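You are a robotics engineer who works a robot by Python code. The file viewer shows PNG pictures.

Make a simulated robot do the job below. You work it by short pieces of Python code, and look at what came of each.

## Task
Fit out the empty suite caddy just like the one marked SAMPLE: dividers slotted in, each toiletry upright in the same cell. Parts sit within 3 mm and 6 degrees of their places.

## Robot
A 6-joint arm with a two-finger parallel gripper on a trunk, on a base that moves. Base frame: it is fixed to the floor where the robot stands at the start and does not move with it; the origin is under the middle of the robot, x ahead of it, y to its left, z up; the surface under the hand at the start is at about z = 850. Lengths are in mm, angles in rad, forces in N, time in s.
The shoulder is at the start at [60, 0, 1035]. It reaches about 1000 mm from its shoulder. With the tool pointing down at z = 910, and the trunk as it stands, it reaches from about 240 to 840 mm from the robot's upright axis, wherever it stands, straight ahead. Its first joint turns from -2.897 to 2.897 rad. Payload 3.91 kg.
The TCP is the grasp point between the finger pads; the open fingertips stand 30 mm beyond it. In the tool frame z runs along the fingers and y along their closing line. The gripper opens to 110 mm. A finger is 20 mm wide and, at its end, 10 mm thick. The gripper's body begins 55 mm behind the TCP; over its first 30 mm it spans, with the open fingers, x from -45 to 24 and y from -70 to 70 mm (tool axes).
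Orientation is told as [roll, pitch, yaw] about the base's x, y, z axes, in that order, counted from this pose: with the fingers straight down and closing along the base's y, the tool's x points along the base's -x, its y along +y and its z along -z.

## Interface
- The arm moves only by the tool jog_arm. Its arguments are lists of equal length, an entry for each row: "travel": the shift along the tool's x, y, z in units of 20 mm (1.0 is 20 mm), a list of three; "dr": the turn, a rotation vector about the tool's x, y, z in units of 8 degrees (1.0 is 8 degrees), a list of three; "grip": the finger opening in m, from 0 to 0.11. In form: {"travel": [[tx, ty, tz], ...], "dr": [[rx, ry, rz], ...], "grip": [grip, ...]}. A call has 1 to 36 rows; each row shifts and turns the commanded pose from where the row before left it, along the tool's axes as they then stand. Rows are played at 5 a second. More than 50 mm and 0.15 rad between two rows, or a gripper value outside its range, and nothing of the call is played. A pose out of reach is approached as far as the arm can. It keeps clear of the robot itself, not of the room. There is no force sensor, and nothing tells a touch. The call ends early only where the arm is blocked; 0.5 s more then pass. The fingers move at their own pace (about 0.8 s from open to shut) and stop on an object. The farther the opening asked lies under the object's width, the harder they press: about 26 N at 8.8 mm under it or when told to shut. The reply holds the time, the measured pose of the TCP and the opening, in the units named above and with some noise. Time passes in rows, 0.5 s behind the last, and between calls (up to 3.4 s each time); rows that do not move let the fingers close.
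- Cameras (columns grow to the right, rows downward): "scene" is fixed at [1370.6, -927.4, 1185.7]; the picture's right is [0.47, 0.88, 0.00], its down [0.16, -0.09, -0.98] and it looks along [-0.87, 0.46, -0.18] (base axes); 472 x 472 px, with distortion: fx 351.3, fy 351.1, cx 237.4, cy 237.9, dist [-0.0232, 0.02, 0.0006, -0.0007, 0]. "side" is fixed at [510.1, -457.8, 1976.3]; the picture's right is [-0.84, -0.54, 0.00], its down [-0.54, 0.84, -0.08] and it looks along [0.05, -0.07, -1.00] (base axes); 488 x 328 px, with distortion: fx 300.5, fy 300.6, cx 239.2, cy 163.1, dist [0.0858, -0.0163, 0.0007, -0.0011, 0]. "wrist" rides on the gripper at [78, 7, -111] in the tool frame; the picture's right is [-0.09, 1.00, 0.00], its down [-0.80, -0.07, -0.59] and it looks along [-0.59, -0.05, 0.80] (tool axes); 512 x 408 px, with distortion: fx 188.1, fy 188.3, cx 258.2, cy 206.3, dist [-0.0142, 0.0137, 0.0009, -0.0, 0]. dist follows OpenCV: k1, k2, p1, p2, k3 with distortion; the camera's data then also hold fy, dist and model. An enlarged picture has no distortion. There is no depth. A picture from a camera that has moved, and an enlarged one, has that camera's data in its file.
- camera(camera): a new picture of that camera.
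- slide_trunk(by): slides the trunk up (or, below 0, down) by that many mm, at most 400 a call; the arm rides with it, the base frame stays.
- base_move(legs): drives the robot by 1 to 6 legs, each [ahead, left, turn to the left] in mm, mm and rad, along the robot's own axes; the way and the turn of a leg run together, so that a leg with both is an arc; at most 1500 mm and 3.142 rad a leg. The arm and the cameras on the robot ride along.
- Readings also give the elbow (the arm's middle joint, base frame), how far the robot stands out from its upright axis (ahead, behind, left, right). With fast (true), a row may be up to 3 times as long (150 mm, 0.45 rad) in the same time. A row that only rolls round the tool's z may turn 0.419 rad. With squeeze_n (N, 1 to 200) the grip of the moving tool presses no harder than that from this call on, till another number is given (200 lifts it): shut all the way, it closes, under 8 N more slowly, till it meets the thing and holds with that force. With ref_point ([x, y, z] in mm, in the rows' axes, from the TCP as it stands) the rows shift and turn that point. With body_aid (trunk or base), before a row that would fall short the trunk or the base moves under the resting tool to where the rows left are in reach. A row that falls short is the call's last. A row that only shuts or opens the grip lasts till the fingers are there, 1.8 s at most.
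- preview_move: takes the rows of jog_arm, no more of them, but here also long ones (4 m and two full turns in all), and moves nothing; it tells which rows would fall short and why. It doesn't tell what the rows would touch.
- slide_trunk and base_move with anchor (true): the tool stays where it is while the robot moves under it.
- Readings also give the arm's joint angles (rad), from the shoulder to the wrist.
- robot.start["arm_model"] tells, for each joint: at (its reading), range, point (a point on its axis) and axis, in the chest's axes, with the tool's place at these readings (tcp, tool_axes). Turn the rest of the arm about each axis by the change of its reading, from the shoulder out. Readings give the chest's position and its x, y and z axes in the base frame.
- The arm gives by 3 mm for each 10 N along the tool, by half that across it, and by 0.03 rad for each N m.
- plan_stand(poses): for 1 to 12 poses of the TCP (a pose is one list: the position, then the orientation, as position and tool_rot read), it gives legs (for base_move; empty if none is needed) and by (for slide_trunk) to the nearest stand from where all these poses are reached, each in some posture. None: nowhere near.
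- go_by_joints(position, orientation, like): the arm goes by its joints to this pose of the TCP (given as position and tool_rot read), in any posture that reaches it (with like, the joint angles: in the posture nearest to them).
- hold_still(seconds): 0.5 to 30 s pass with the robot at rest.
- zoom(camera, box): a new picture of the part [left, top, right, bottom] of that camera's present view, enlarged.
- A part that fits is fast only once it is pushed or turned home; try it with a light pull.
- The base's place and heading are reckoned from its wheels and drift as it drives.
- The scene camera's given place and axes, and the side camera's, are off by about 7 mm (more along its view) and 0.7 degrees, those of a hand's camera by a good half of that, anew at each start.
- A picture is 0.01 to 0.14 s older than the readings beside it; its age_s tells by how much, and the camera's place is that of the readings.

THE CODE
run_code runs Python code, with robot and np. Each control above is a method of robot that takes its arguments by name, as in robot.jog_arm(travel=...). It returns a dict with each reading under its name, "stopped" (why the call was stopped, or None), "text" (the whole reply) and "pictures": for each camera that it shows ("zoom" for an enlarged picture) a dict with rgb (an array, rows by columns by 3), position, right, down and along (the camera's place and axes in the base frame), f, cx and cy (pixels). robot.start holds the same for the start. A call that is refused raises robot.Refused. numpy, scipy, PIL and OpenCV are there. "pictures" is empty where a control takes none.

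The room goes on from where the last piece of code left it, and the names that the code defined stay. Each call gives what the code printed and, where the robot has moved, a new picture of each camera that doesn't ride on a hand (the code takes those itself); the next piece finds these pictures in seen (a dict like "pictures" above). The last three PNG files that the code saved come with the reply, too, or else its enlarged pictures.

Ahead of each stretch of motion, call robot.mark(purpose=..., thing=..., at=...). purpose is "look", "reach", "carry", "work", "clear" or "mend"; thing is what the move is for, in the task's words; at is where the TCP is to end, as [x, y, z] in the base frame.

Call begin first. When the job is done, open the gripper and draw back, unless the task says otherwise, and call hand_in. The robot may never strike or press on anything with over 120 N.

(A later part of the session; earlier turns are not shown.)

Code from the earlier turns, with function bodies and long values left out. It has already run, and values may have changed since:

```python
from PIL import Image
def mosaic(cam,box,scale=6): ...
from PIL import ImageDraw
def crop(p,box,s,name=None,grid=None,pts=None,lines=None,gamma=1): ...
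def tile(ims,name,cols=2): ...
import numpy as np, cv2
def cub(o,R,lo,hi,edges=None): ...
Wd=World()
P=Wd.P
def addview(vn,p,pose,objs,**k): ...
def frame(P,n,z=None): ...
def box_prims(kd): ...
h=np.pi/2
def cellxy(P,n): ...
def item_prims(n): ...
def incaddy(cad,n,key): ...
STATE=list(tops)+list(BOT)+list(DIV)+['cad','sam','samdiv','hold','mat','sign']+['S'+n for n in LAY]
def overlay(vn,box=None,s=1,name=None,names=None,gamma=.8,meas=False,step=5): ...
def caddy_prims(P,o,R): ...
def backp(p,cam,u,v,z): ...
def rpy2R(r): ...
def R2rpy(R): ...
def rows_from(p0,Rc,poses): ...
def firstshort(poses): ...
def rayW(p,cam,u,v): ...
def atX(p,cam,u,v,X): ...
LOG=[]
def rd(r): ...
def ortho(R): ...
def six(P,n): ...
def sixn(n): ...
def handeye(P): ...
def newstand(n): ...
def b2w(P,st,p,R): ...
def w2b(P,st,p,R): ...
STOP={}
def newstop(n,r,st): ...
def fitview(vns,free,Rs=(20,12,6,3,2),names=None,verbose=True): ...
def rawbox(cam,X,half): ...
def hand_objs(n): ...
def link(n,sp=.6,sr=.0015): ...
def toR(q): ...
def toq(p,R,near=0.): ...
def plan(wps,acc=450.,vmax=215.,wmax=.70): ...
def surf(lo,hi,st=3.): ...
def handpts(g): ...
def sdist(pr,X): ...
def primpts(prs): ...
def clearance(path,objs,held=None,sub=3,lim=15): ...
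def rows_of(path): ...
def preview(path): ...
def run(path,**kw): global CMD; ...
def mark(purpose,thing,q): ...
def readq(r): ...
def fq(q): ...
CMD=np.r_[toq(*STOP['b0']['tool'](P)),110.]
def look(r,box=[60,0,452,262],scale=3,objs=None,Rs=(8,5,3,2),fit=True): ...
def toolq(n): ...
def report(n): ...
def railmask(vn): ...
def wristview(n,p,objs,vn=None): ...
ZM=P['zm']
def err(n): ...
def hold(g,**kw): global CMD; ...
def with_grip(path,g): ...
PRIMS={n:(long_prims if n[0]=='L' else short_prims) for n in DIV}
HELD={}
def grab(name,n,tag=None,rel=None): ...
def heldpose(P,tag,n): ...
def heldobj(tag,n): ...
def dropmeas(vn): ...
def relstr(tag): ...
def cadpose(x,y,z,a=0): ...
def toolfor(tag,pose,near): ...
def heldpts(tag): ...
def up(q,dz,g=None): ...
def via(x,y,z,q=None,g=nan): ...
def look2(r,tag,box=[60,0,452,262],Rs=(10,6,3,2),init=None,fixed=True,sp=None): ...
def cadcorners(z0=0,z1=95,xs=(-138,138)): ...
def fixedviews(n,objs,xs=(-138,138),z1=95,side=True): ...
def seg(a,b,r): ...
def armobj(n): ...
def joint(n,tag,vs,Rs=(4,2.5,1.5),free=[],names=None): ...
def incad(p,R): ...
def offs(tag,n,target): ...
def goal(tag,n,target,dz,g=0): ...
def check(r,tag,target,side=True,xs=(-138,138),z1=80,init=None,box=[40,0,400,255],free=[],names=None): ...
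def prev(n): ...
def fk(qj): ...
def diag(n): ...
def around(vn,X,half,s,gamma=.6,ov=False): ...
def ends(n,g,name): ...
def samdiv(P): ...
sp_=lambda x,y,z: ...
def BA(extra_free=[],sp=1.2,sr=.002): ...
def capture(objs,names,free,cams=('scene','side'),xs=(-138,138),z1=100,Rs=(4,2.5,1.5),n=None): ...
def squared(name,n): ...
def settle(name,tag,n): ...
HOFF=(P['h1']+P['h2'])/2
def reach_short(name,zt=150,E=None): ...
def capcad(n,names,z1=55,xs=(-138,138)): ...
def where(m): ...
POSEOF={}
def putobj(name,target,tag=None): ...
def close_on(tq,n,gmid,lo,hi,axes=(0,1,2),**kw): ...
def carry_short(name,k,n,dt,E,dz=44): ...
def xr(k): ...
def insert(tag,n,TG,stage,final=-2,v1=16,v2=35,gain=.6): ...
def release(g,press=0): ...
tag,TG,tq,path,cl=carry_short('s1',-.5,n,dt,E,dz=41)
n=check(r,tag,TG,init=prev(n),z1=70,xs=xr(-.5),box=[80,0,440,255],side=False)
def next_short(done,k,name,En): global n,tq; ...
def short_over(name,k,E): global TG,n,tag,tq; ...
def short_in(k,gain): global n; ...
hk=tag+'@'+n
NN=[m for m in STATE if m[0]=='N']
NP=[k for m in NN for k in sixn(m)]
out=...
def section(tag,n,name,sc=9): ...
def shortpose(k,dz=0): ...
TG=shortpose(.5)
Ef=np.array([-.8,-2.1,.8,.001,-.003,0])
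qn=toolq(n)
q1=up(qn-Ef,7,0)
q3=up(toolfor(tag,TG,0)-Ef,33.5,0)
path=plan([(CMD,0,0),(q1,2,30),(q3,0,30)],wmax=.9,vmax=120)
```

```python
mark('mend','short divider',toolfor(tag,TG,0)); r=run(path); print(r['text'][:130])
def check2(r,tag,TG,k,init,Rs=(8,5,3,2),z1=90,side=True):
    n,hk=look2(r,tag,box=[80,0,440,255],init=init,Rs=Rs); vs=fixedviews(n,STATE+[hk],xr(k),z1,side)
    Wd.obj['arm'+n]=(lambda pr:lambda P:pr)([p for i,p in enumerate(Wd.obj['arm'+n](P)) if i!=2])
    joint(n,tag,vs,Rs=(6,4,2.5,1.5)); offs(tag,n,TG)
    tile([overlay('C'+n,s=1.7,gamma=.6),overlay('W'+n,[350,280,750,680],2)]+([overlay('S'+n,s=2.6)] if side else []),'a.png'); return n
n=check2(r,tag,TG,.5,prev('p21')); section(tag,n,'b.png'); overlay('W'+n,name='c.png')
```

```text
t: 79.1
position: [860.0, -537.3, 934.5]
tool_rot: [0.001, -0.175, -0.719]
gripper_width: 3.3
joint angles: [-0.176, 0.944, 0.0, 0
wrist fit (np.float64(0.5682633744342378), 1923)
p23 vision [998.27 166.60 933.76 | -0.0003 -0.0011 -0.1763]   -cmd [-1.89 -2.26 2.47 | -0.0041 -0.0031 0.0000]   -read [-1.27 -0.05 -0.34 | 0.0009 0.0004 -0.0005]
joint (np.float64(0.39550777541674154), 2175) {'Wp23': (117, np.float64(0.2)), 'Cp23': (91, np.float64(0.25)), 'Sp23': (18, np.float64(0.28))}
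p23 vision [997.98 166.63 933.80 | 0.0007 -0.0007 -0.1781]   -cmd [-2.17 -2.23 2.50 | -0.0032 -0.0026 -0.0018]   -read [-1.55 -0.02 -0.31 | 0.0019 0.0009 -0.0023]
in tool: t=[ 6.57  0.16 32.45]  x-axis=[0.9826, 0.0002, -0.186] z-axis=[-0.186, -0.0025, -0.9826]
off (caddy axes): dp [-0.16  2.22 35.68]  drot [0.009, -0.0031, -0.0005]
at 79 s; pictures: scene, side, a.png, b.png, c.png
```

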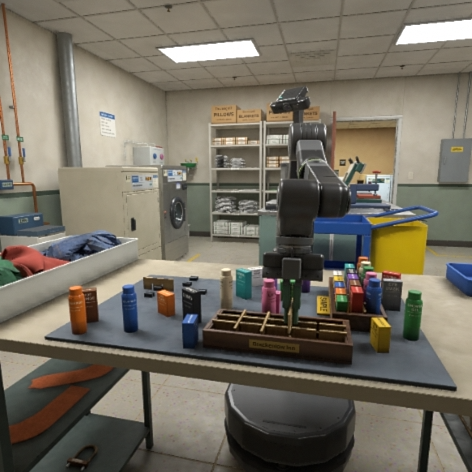

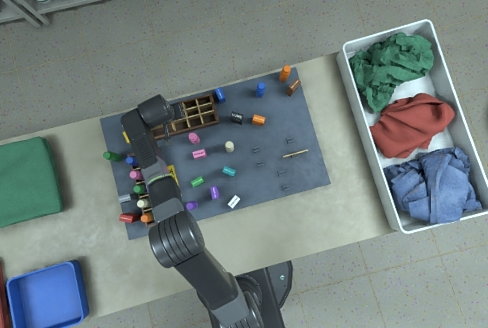

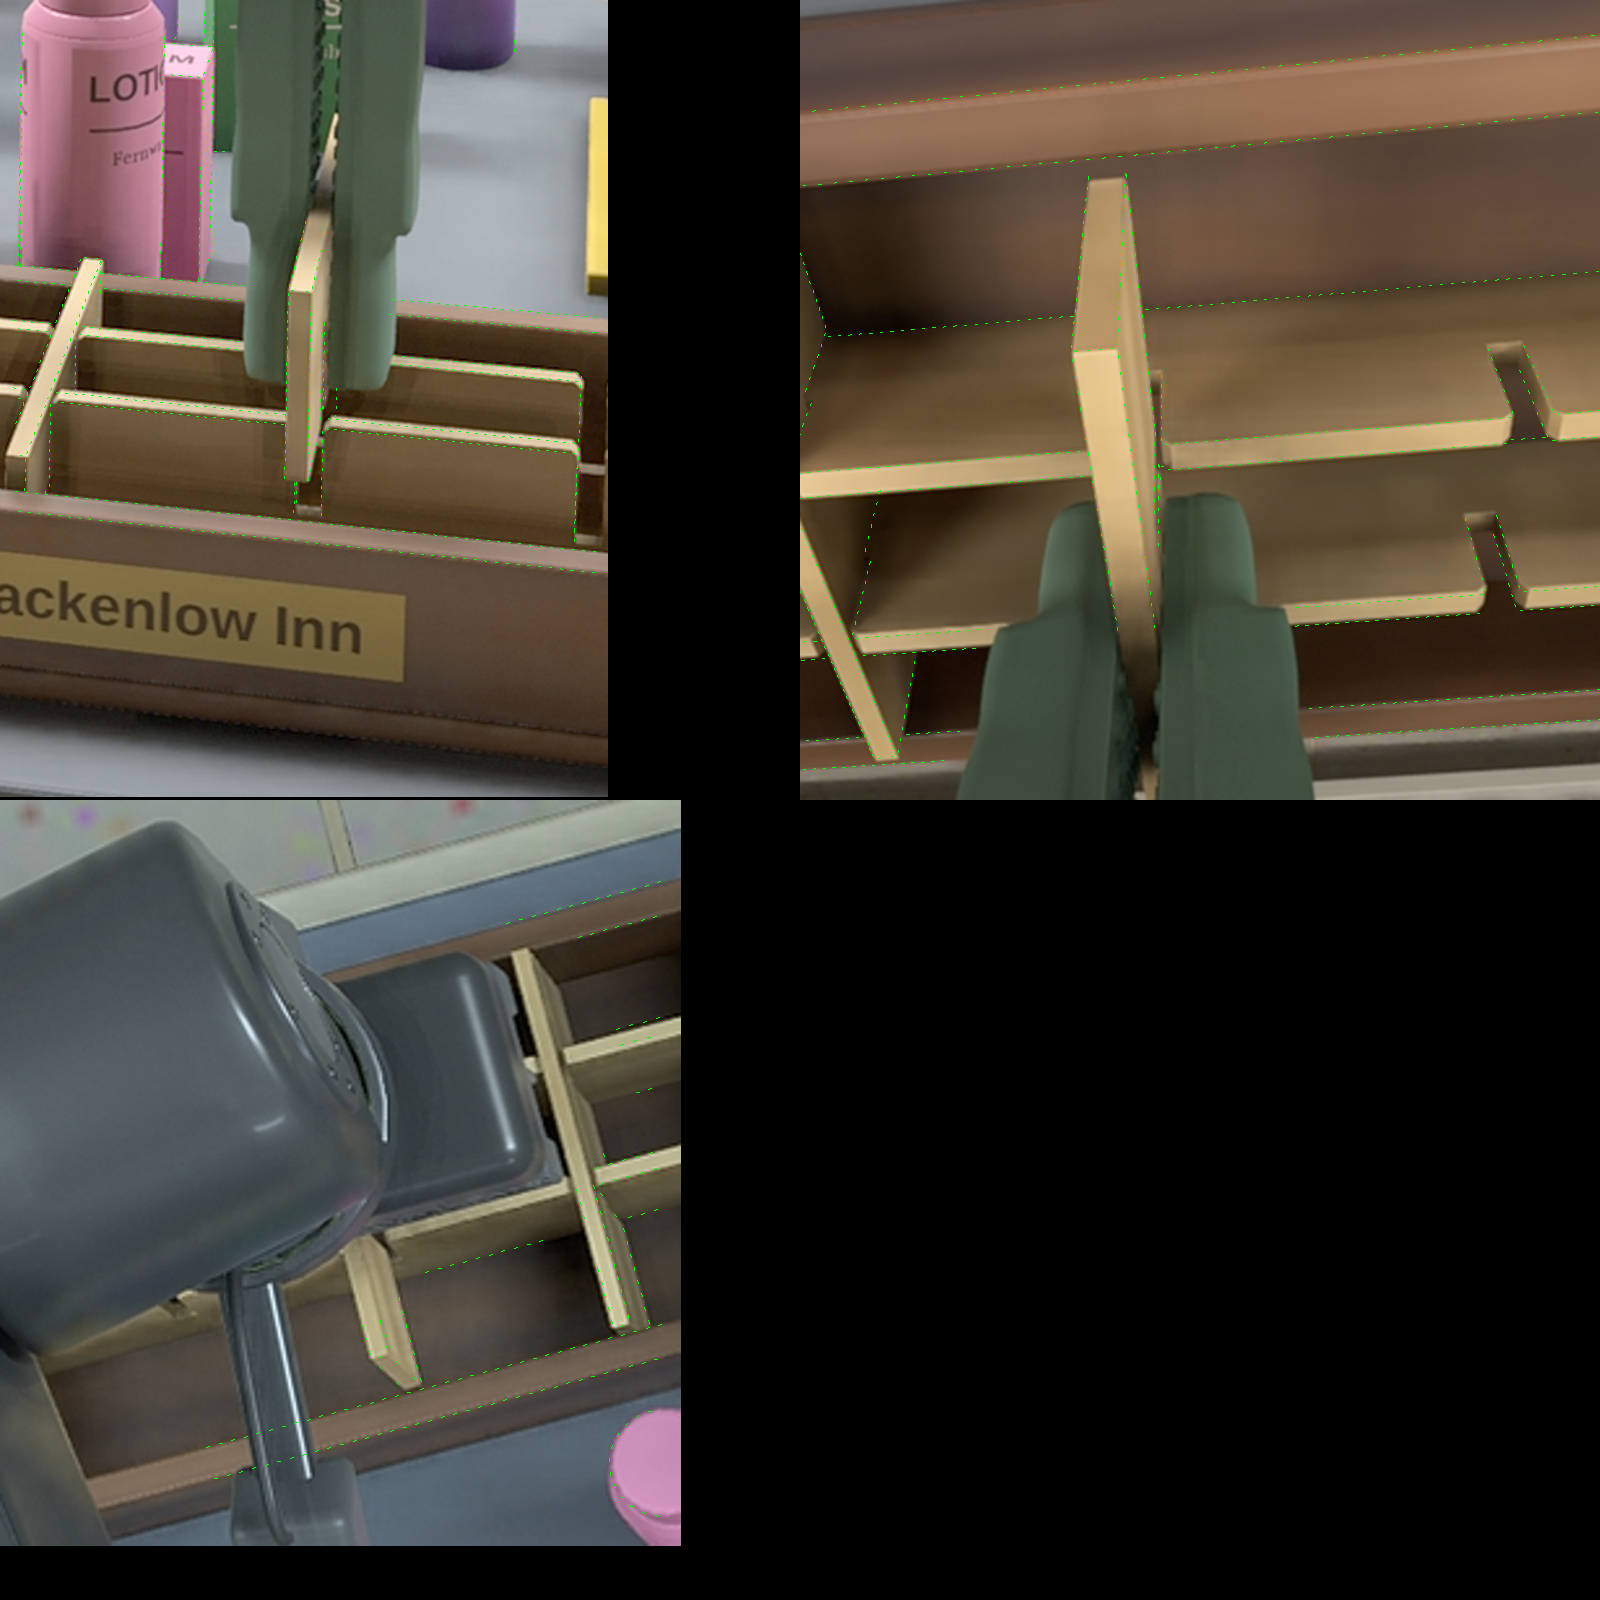

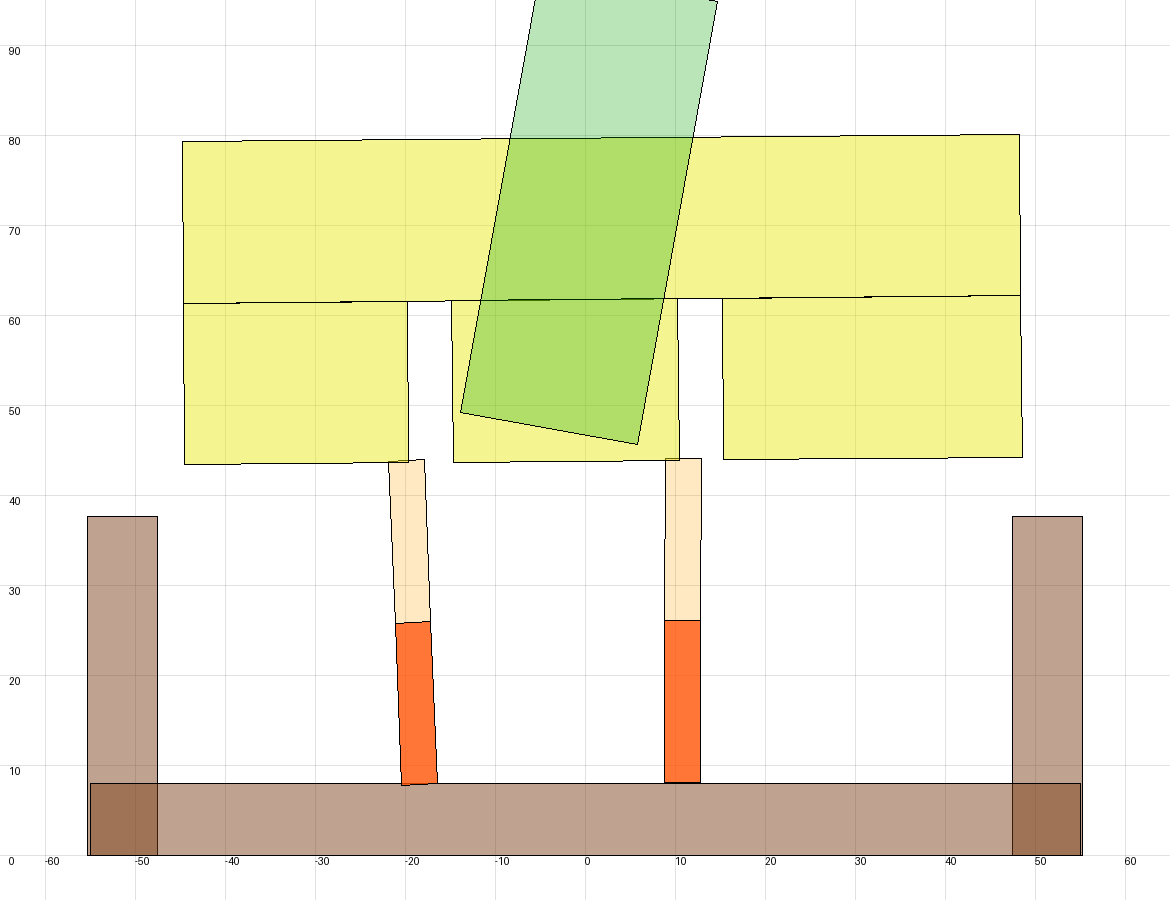

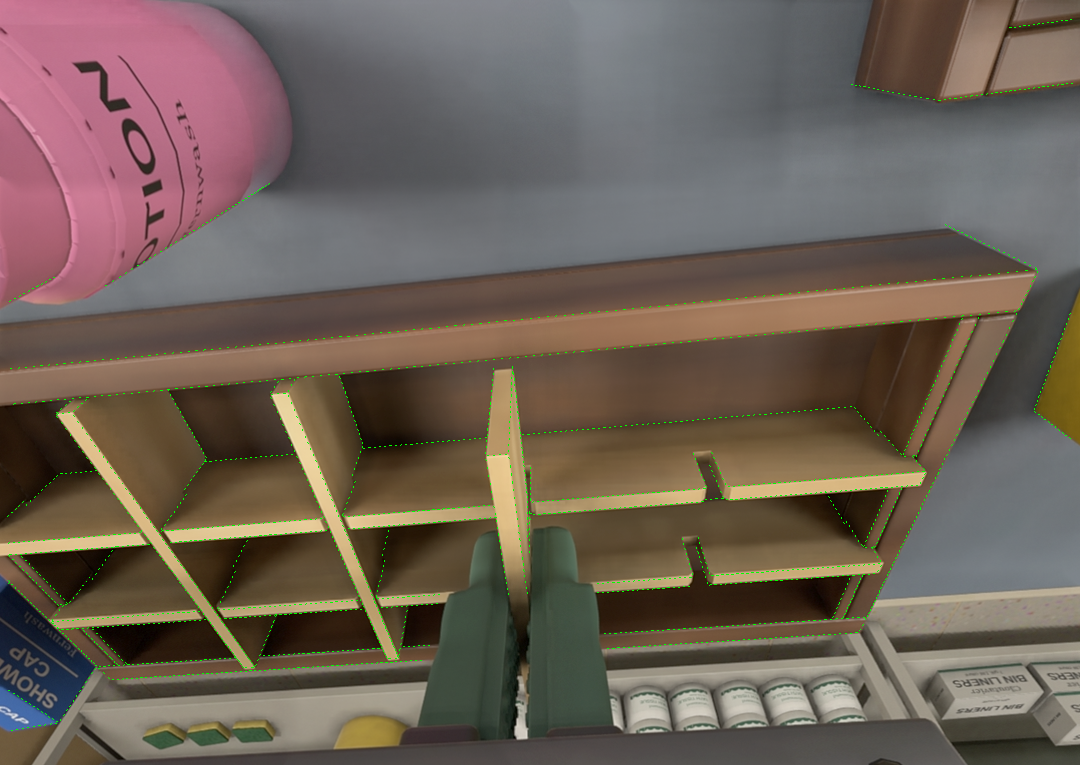

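```python
q=goal(tag,n,TG,31.3); q[1]=CMD[1]; q[3:5]=CMD[3:5]; q[5]=CMD[5]+.5*(q[5]-CMD[5]); q[0]=CMD[0]+1.8
r=run(plan([(CMD,0,0),(q,0,10)]))
n=check2(r,tag,TG,.5,prev(n))
def refineN(n,vns):
    NN=[m for m in STATE if m[0]=='N']; NP=[k for m in NN for k in sixn(m)]; hk=tag+'@'+n
    for R_ in (3,2,1.5):
        for vn in vns: Wd.measure(vn,R_,names=NN+['cad',hk] if vn[0]!='W' else None)
        out=Wd.solve(sixn(n)+NP+sixn(tag),[k for k in Wd.meas if k[0] in vns],c=.5,extra=[link(n,3,.004)])
    print(out); report(n); print(relstr(tag)); offs(tag,n,TG)
refineN(n,['W'+n,'C'+n,'S'+n])
for m in NN: where(m)
Gw=mosaic('wrist',[210,100,295,168],6); addview('Z'+n,Gw,STOP[n]['cam'],STATE+[tag+'@'+n]); tile([crop(Gw,[100,0,400,400],2.4),overlay('Z'+n,[100,0,400,400],2.4)],'b.png')
```

```text
wrist fit (np.float64(0.3544343599661862), 2068)
p24 vision [999.93 165.65 929.24 | 0.0019 -0.0034 -0.1835]   -cmd [-2.02 -3.21 2.31 | -0.0020 -0.0053 -0.0027]   -read [-0.32 0.11 -0.85 | 0.0021 -0.0019 -0.0027]
joint (np.float64(0.3502232655493467), 2254) {'Wp24': (117, np.float64(0.19)), 'Cp24': (91, np.float64(0.31)), 'Sp24': (17, np.float64(0.25))}
p24 vision [999.94 165.70 929.23 | 0.0016 -0.0029 -0.1834]   -cmd [-2.02 -3.15 2.31 | -0.0022 -0.0049 -0.0026]   -read [-0.31 0.17 -0.86 | 0.0018 -0.0014 -0.0026]
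in tool: t=[ 6.47  0.14 32.52]  x-axis=[0.9828, -0.0, -0.1845] z-axis=[-0.1845, -0.0019, -0.9828]
off (caddy axes): dp [-1.04 -0.03 31.06]  drot [0.0022, -0.0048, 0.001]
(np.float64(0.2520384846021286), 2680)
p24 vision [999.92 165.99 929.02 | 0.0006 -0.0019 -0.1846]   -cmd [-2.04 -2.87 2.09 | -0.0033 -0.0038 -0.0039]   -read [-0.33 0.45 -1.07 | 0.0008 -0.0004 -0.0039]
in tool: t=[ 6.02  0.03 32.69]  x-axis=[0.9841, 0.0016, -0.1777] z-axis=[-0.1777, -0.0024, -0.9841]
off (caddy axes): dp [-0.89 -0.52 30.75]  drot [-0.006, -0.0043, -0.0019]
NL1 in caddy [  0.24 -19.15   7.99] rot [ 0.08  0.05 -0.07]
NL2 in caddy [ 0.23 10.63  7.94] rot [-0.69  0.05 -0.06]
Ns3 in caddy [-75.24   0.98   8.74] rot [ 0.96 -0.12 89.81]
Ns1 in caddy [-25.69   0.56   8.  ] rot [ 1.29  0.02 90.2 ]
at 80 s; pictures: scene, side, a.png, b.png
```

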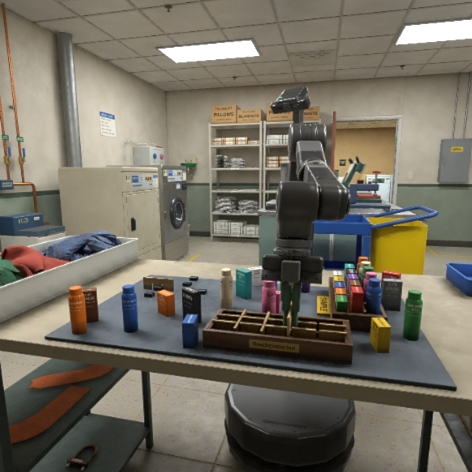

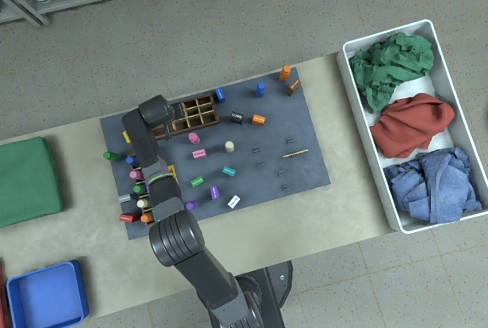

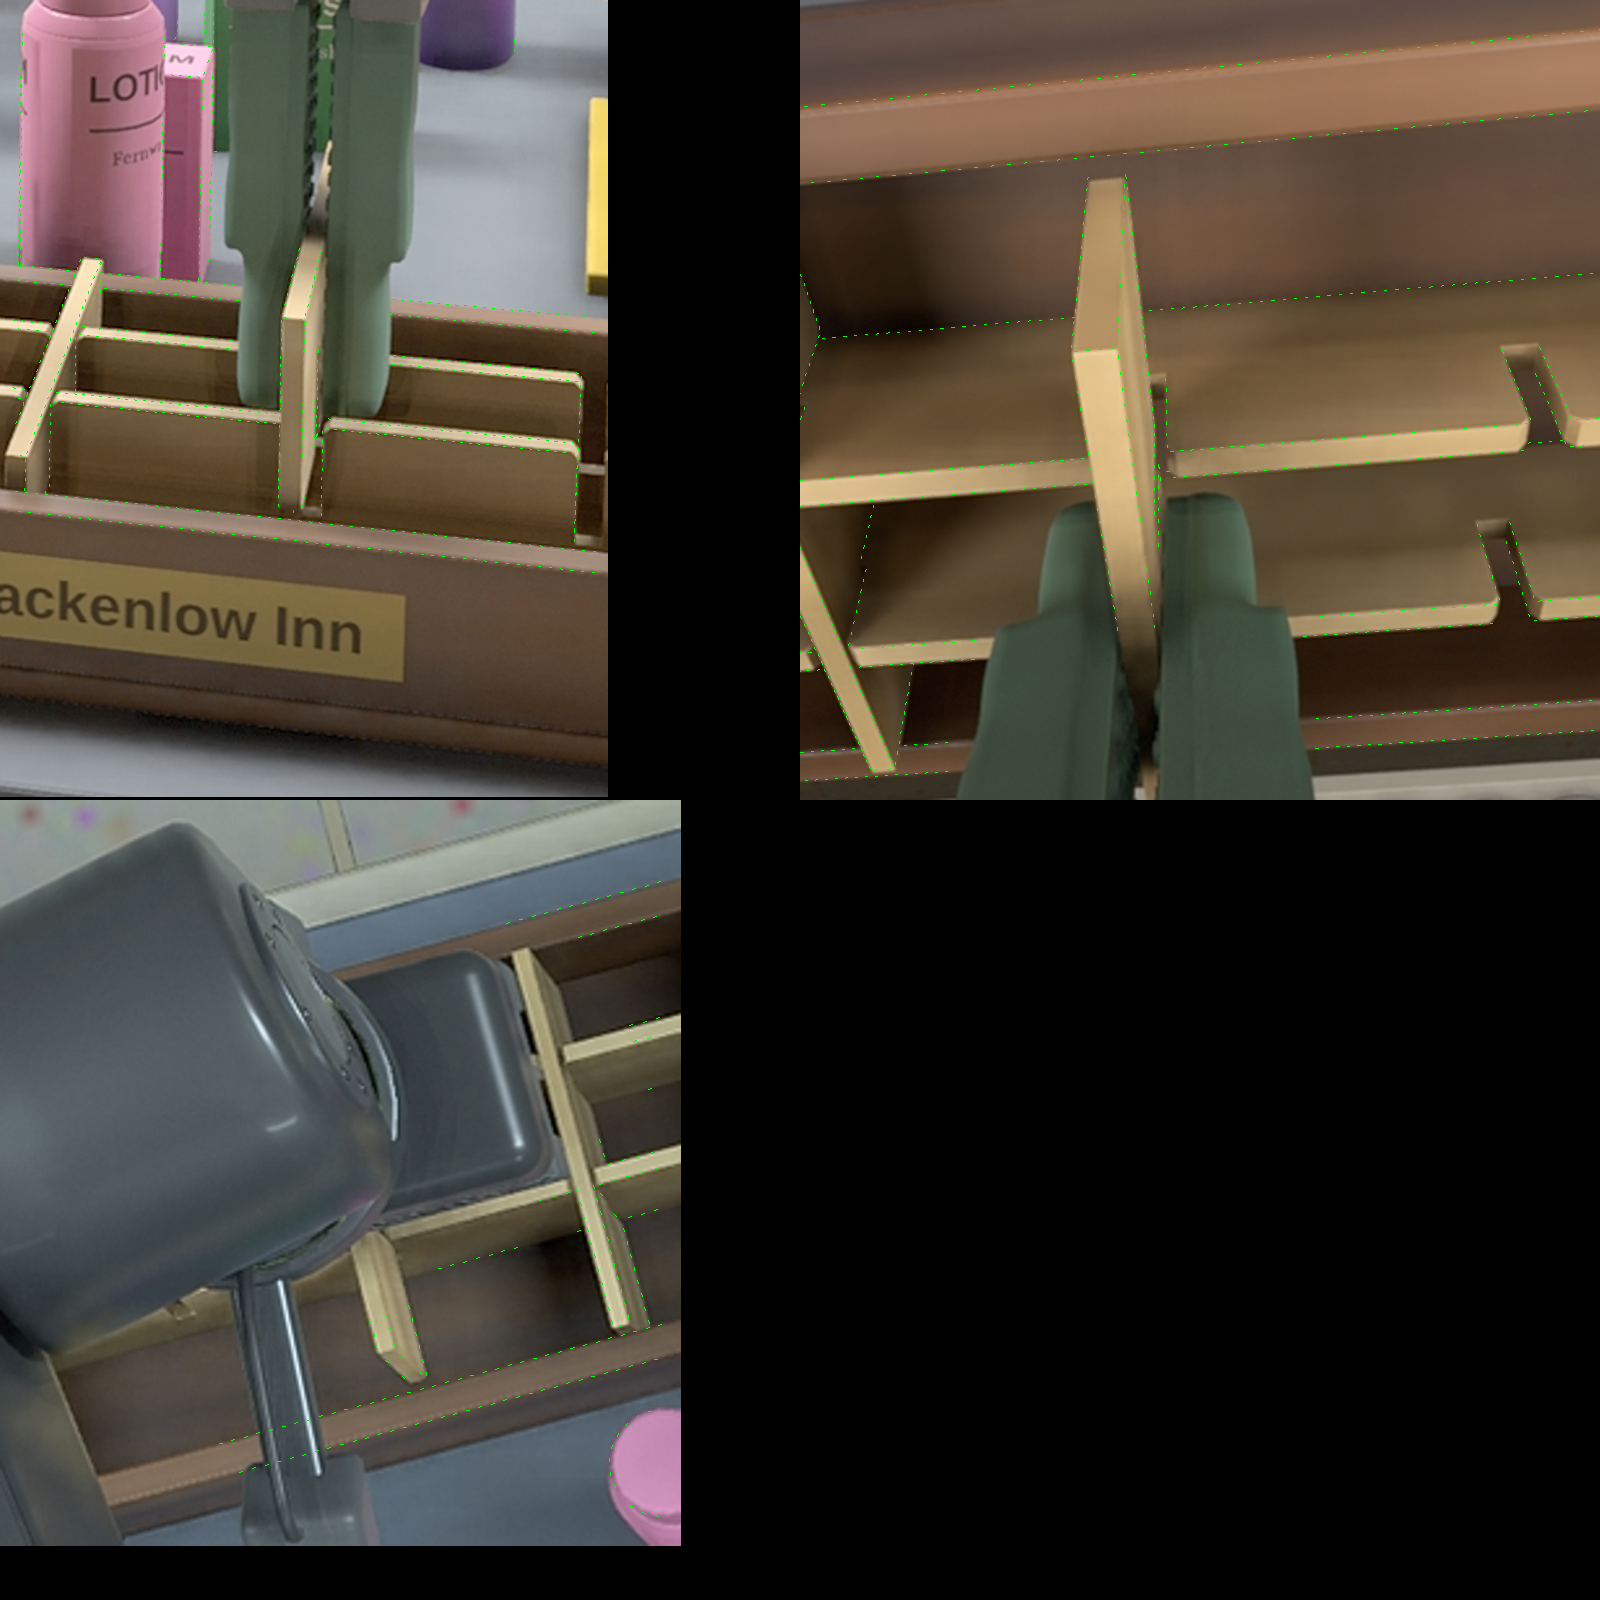

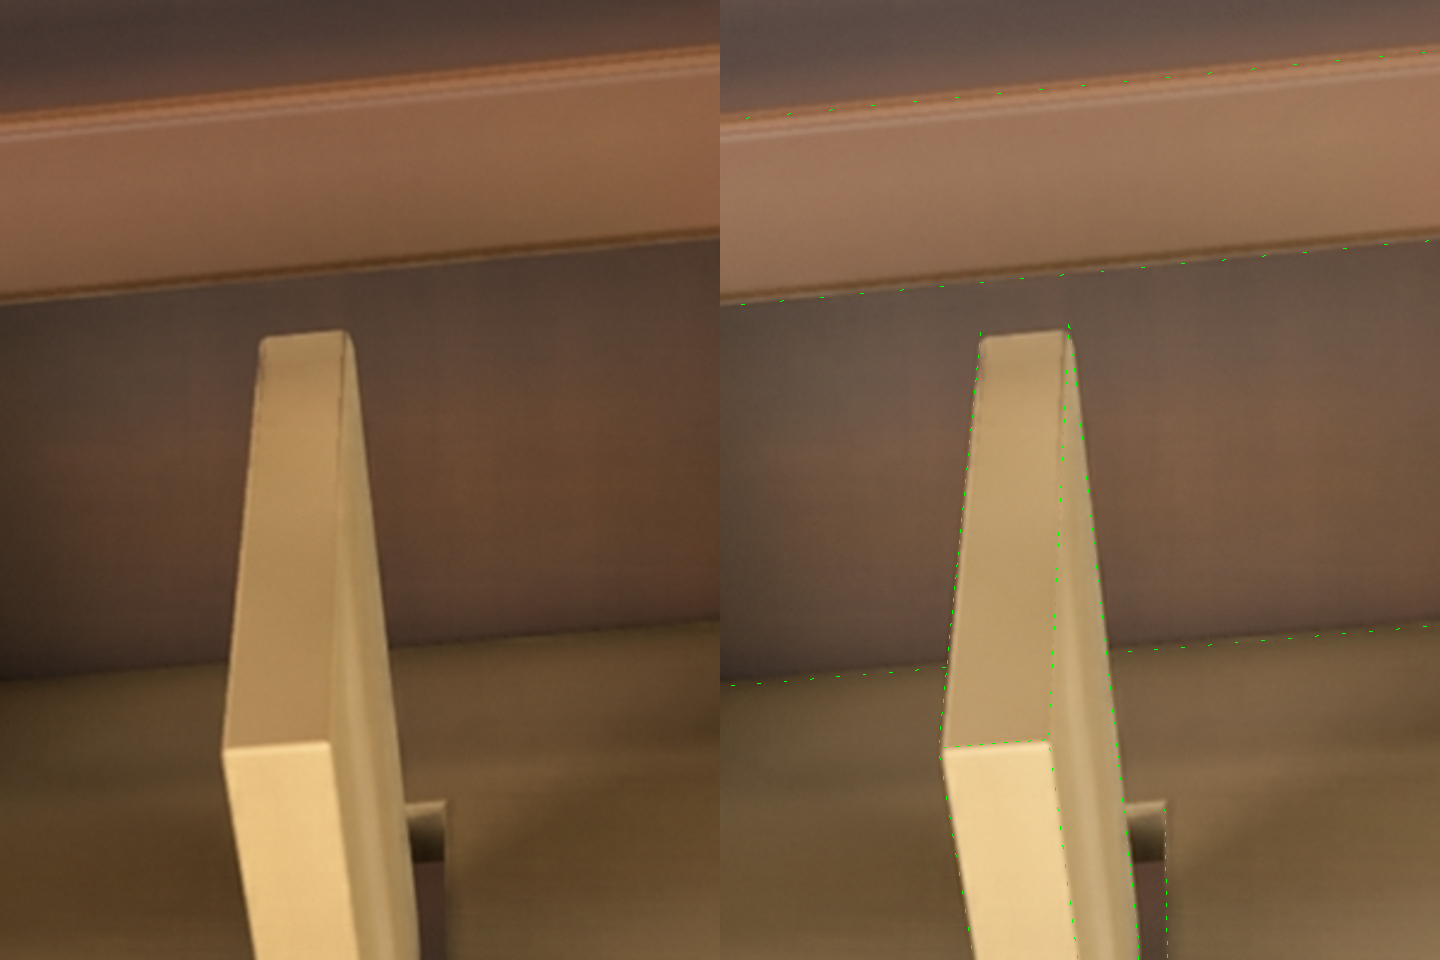

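```python
q=CMD.copy(); q[2]-=6; q[1]+=.6; q[0]-=.2
r=run(plan([(CMD,0,0),(q,0,12)]))
n=check2(r,tag,TG,.5,prev(n),z1=80)
```

```text
wrist fit (np.float64(0.3224231271443604), 2044)
p25 vision [999.89 167.03 923.64 | 0.0005 -0.0024 -0.1852]   -cmd [-1.86 -2.43 2.71 | -0.0033 -0.0043 -0.0044]   -read [0.20 -0.69 0.17 | 0.0007 -0.0009 -0.0044]
joint (np.float64(0.2933022535600658), 2222) {'Wp25': (117, np.float64(0.09)), 'Cp25': (83, np.float64(0.15)), 'Sp25': (16, np.float64(0.24))}
p25 vision [999.91 167.04 923.62 | 0.0004 -0.0022 -0.1851]   -cmd [-1.85 -2.42 2.70 | -0.0035 -0.0041 -0.0043]   -read [0.22 -0.67 0.16 | 0.0006 -0.0007 -0.0044]
in tool: t=[ 6.38  0.02 32.4 ]  x-axis=[0.9833, 0.003, -0.182] z-axis=[-0.182, -0.002, -0.9833]
off (caddy axes): dp [ 0.17 -0.13 25.58]  drot [-0.0021, -0.0042, -0.0034]
at 81 s; pictures: scene, side, a.png
```

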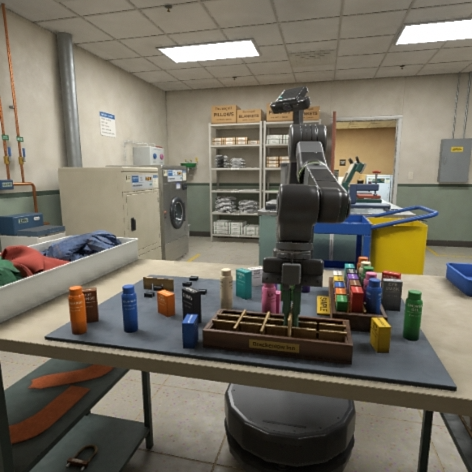

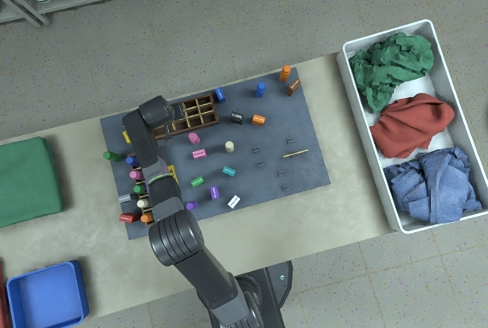

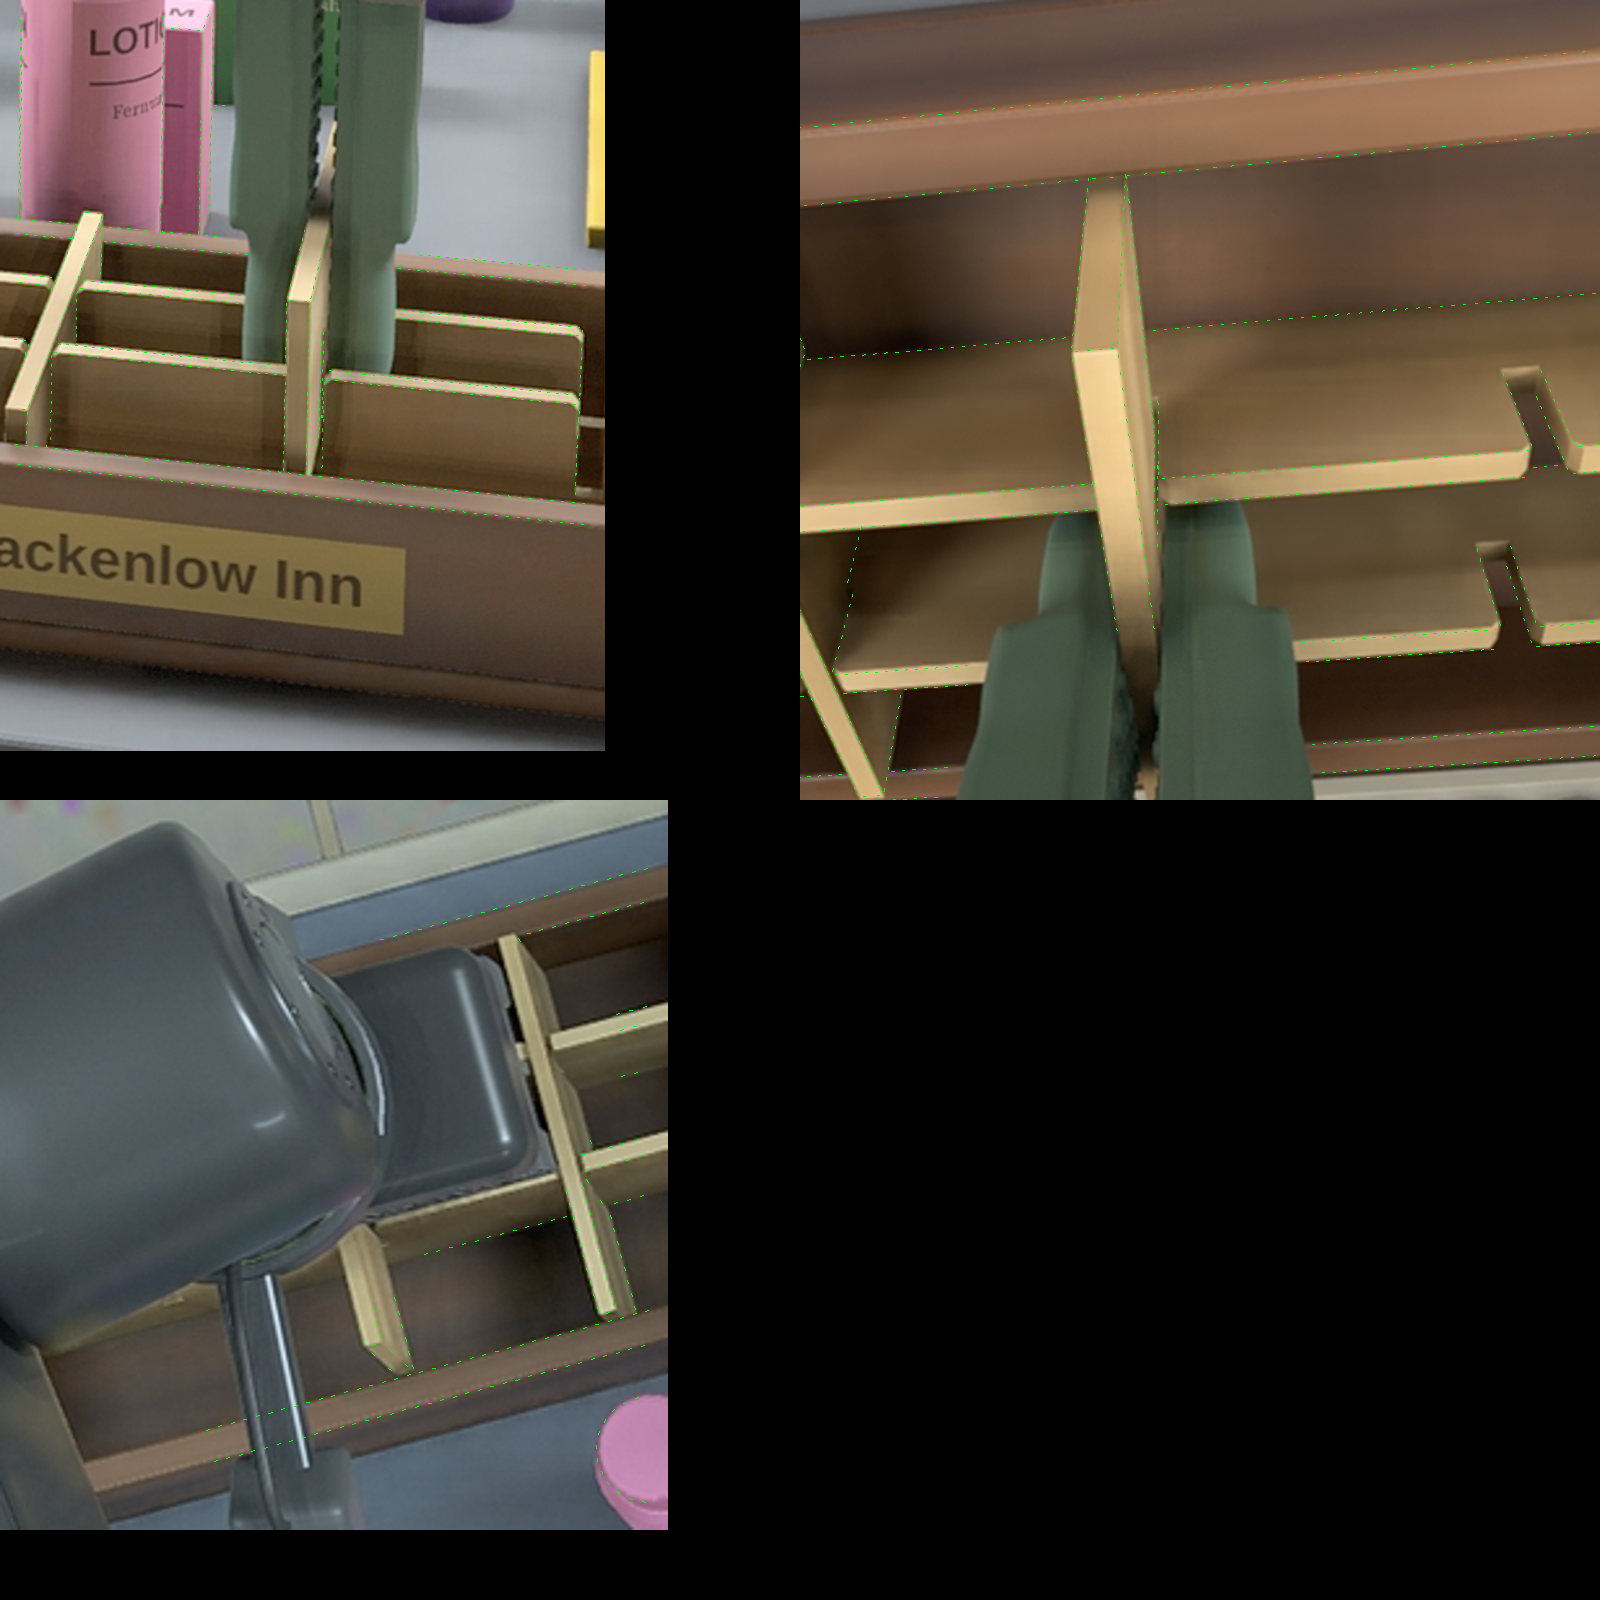

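```python
qn=toolq(n)
for dz in (18,14,12,10,8,6,4):
    q=up(qn,dz-25.58,3.3); print(dz,clearance(np.array([q,q]),STATE,None,lim=8,sub=1))
```

```text
18 {('hand', 'NL1'): (1.3, 1.0), ('hand', 'NL2'): (2.4, 1.0)}
14 {('hand', 'NL1'): (1.3, 1.0), ('hand', 'NL2'): (1.6, 0.0)}
12 {('hand', 'NL1'): (1.3, 1.0), ('hand', 'NL2'): (1.3, 1.0)}
10 {('hand', 'NL2'): (0.9, 1.0), ('hand', 'NL1'): (1.3, 1.0)}
8 {('hand', 'NL2'): (0.5, 0.0), ('hand', 'NL1'): (1.3, 1.0)}
6 {('hand', 'NL2'): (-0.3, 1.0), ('hand', 'NL1'): (1.3, 1.0)}
4 {('hand', 'NL2'): (-0.4, 0.0), ('hand', 'NL1'): (1.3, 1.0), ('hand', 'cad'): (7.8, 1.0)}
at 81 s; pictures: none, as the robot has not moved
```

```python
q=CMD.copy(); q[2]-=14.6
r=run(plan([(CMD,0,0),(q,0,18)])); print(readq(r)[2]-CMD[2], readq(STOP[n]['r'])[2]-STOP[n]['cmd'][2])
assert (readq(r)[2]-CMD[2])-(readq(STOP[n]['r'])[2]-STOP[n]['cmd'][2])<3
r=hold(11); print(r['text'][:130])
putobj('s4',shortpose(.5))
n,_=look2(r,None,box=[80,0,440,255],init=prev(n)); vs=fixedviews(n,STATE,xr(.5),70,True)
tile([overlay('C'+n,s=1.7,gamma=.6),overlay('W'+n,[350,280,750,680],2)],'a.png')
```

```text
0.7720524886888143 2.5358526491332896
t: 83.4
position: [861.8, -537.7, 907.6]
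tool_rot: [0.001, -0.18, -0.718]
gripper_width: 11.4
joint angles: [-0.176, 0.97, 0.0, 0.
wrist fit (np.float64(0.45016968228300236), 2058)
p26 vision [1000.14 167.36 907.11 | 0.0013 -0.0006 -0.1820]   -cmd [-1.61 -2.10 0.79 | -0.0026 -0.0026 -0.0012]   -read [-1.04 -0.19 0.01 | 0.0014 0.0009 -0.0012]
at 83 s; pictures: scene, side, a.png
```

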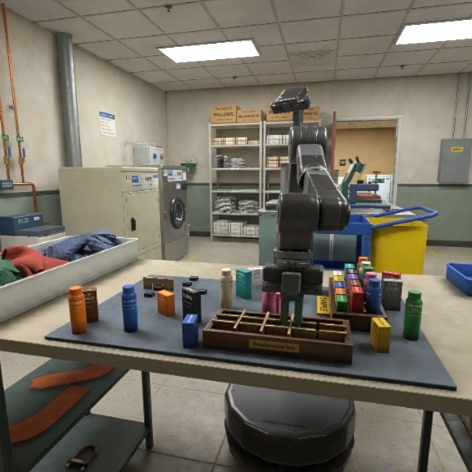

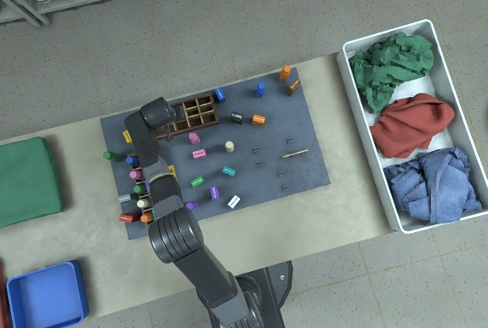

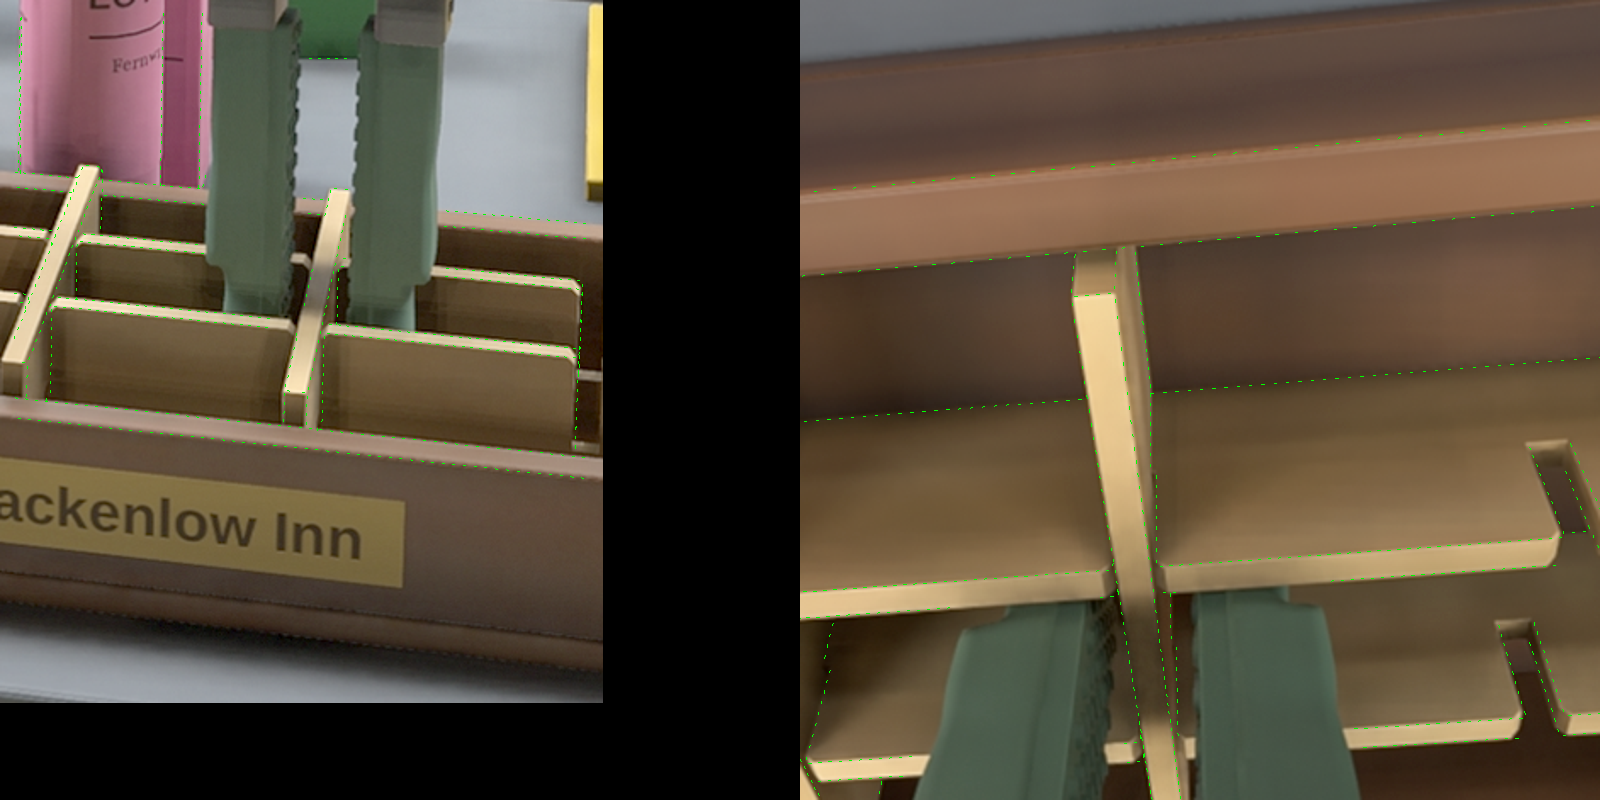

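```python
name='s2'; o,R=frame(P,name); c=o+R@[HOFF,0,0]; tq=np.array([c[0],c[1],ZM+47.5,P[name+'.a']-np.pi,0,0]); E=np.array([-2.5,-2.7,1,.001,-.002,.004]); q2=np.r_[tq-E,20]
c1=up(CMD,38); c1[0]-=2.5; d=(q2-CMD)[:2]; d/=np.linalg.norm(d)
path=plan([(CMD,0,0),(c1,10,70),(via(CMD[0]+5*d[0],CMD[1]+5*d[1],ZM+152,None,20),45,215),(via(q2[0]-10*d[0],q2[1]-10*d[1],ZM+152,q2,20),55,215),(up(q2,28),12,200),(q2,0,70)])
cl=clearance(path+np.r_[err(n),0],STATE,lim=20); print(len(path),cl); assert min(v[0] for v in cl.values())>.5
mark('reach','short divider',tq); r=run(path)
n,_=look2(r,None,init=prev('p17')); print('target',fq(tq)); overlay('W'+n,name='a.png')
for m in STATE:
    if m[0]=='N':
        for k in sixn(m): P[k]*=.5
vs=capcad(n,[m for m in STATE if m[0]=='N']); overlay(vs[0],s=1.6,name='b.png',gamma=.6); overlay(vs[1],s=2.6,name='c.png')
```

```text
21 {('hand', 'NL2'): (1.0, 0.0), ('hand', 'NL1'): (1.1, 0.0), ('hand', 'Ns4'): (3.1, 2.0), ('hand', 'hold'): (5.7, 20.0), ('hand', 's2'): (7.0, 18.3), ('hand', 'cad'): (12.9, 0.0), ('hand', 'mat'): (17.2, 20.0)}
wrist fit (np.float64(0.5946720082462076), 54)
p27 vision [761.65 -235.66 905.37 | -1.5719 -0.0009 0.0009]   -cmd [-0.12 -3.63 1.95 | -0.0033 -0.0029 0.0049]   -read [0.29 -0.29 -0.63 | -0.0017 -0.0042 -0.0006]
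target [759.27 -234.73 904.42 | -1.5676 0.0000 0.0000]
(np.float64(0.23719058372249283), 2945) caddy moved [0.0422, 0.0281, 0.0001]
NL1 in caddy [ -0.24 -19.24   8.04] rot [ 0.03 -0.01 -0.16]
NL2 in caddy [-0.19 11.    8.06] rot [ 0.3  -0.01 -0.15]
Ns3 in caddy [-75.83   0.31   8.09] rot [ 0.04 -0.13 90.01]
Ns1 in caddy [-25.72   0.26   8.11] rot [ 0.08 -0.16 90.15]
Ns4 in caddy [25.08 -0.53  8.1 ] rot [-0.18 -0.11 89.9 ]
at 89 s; pictures: scene, side, a.png, b.png, c.png
```

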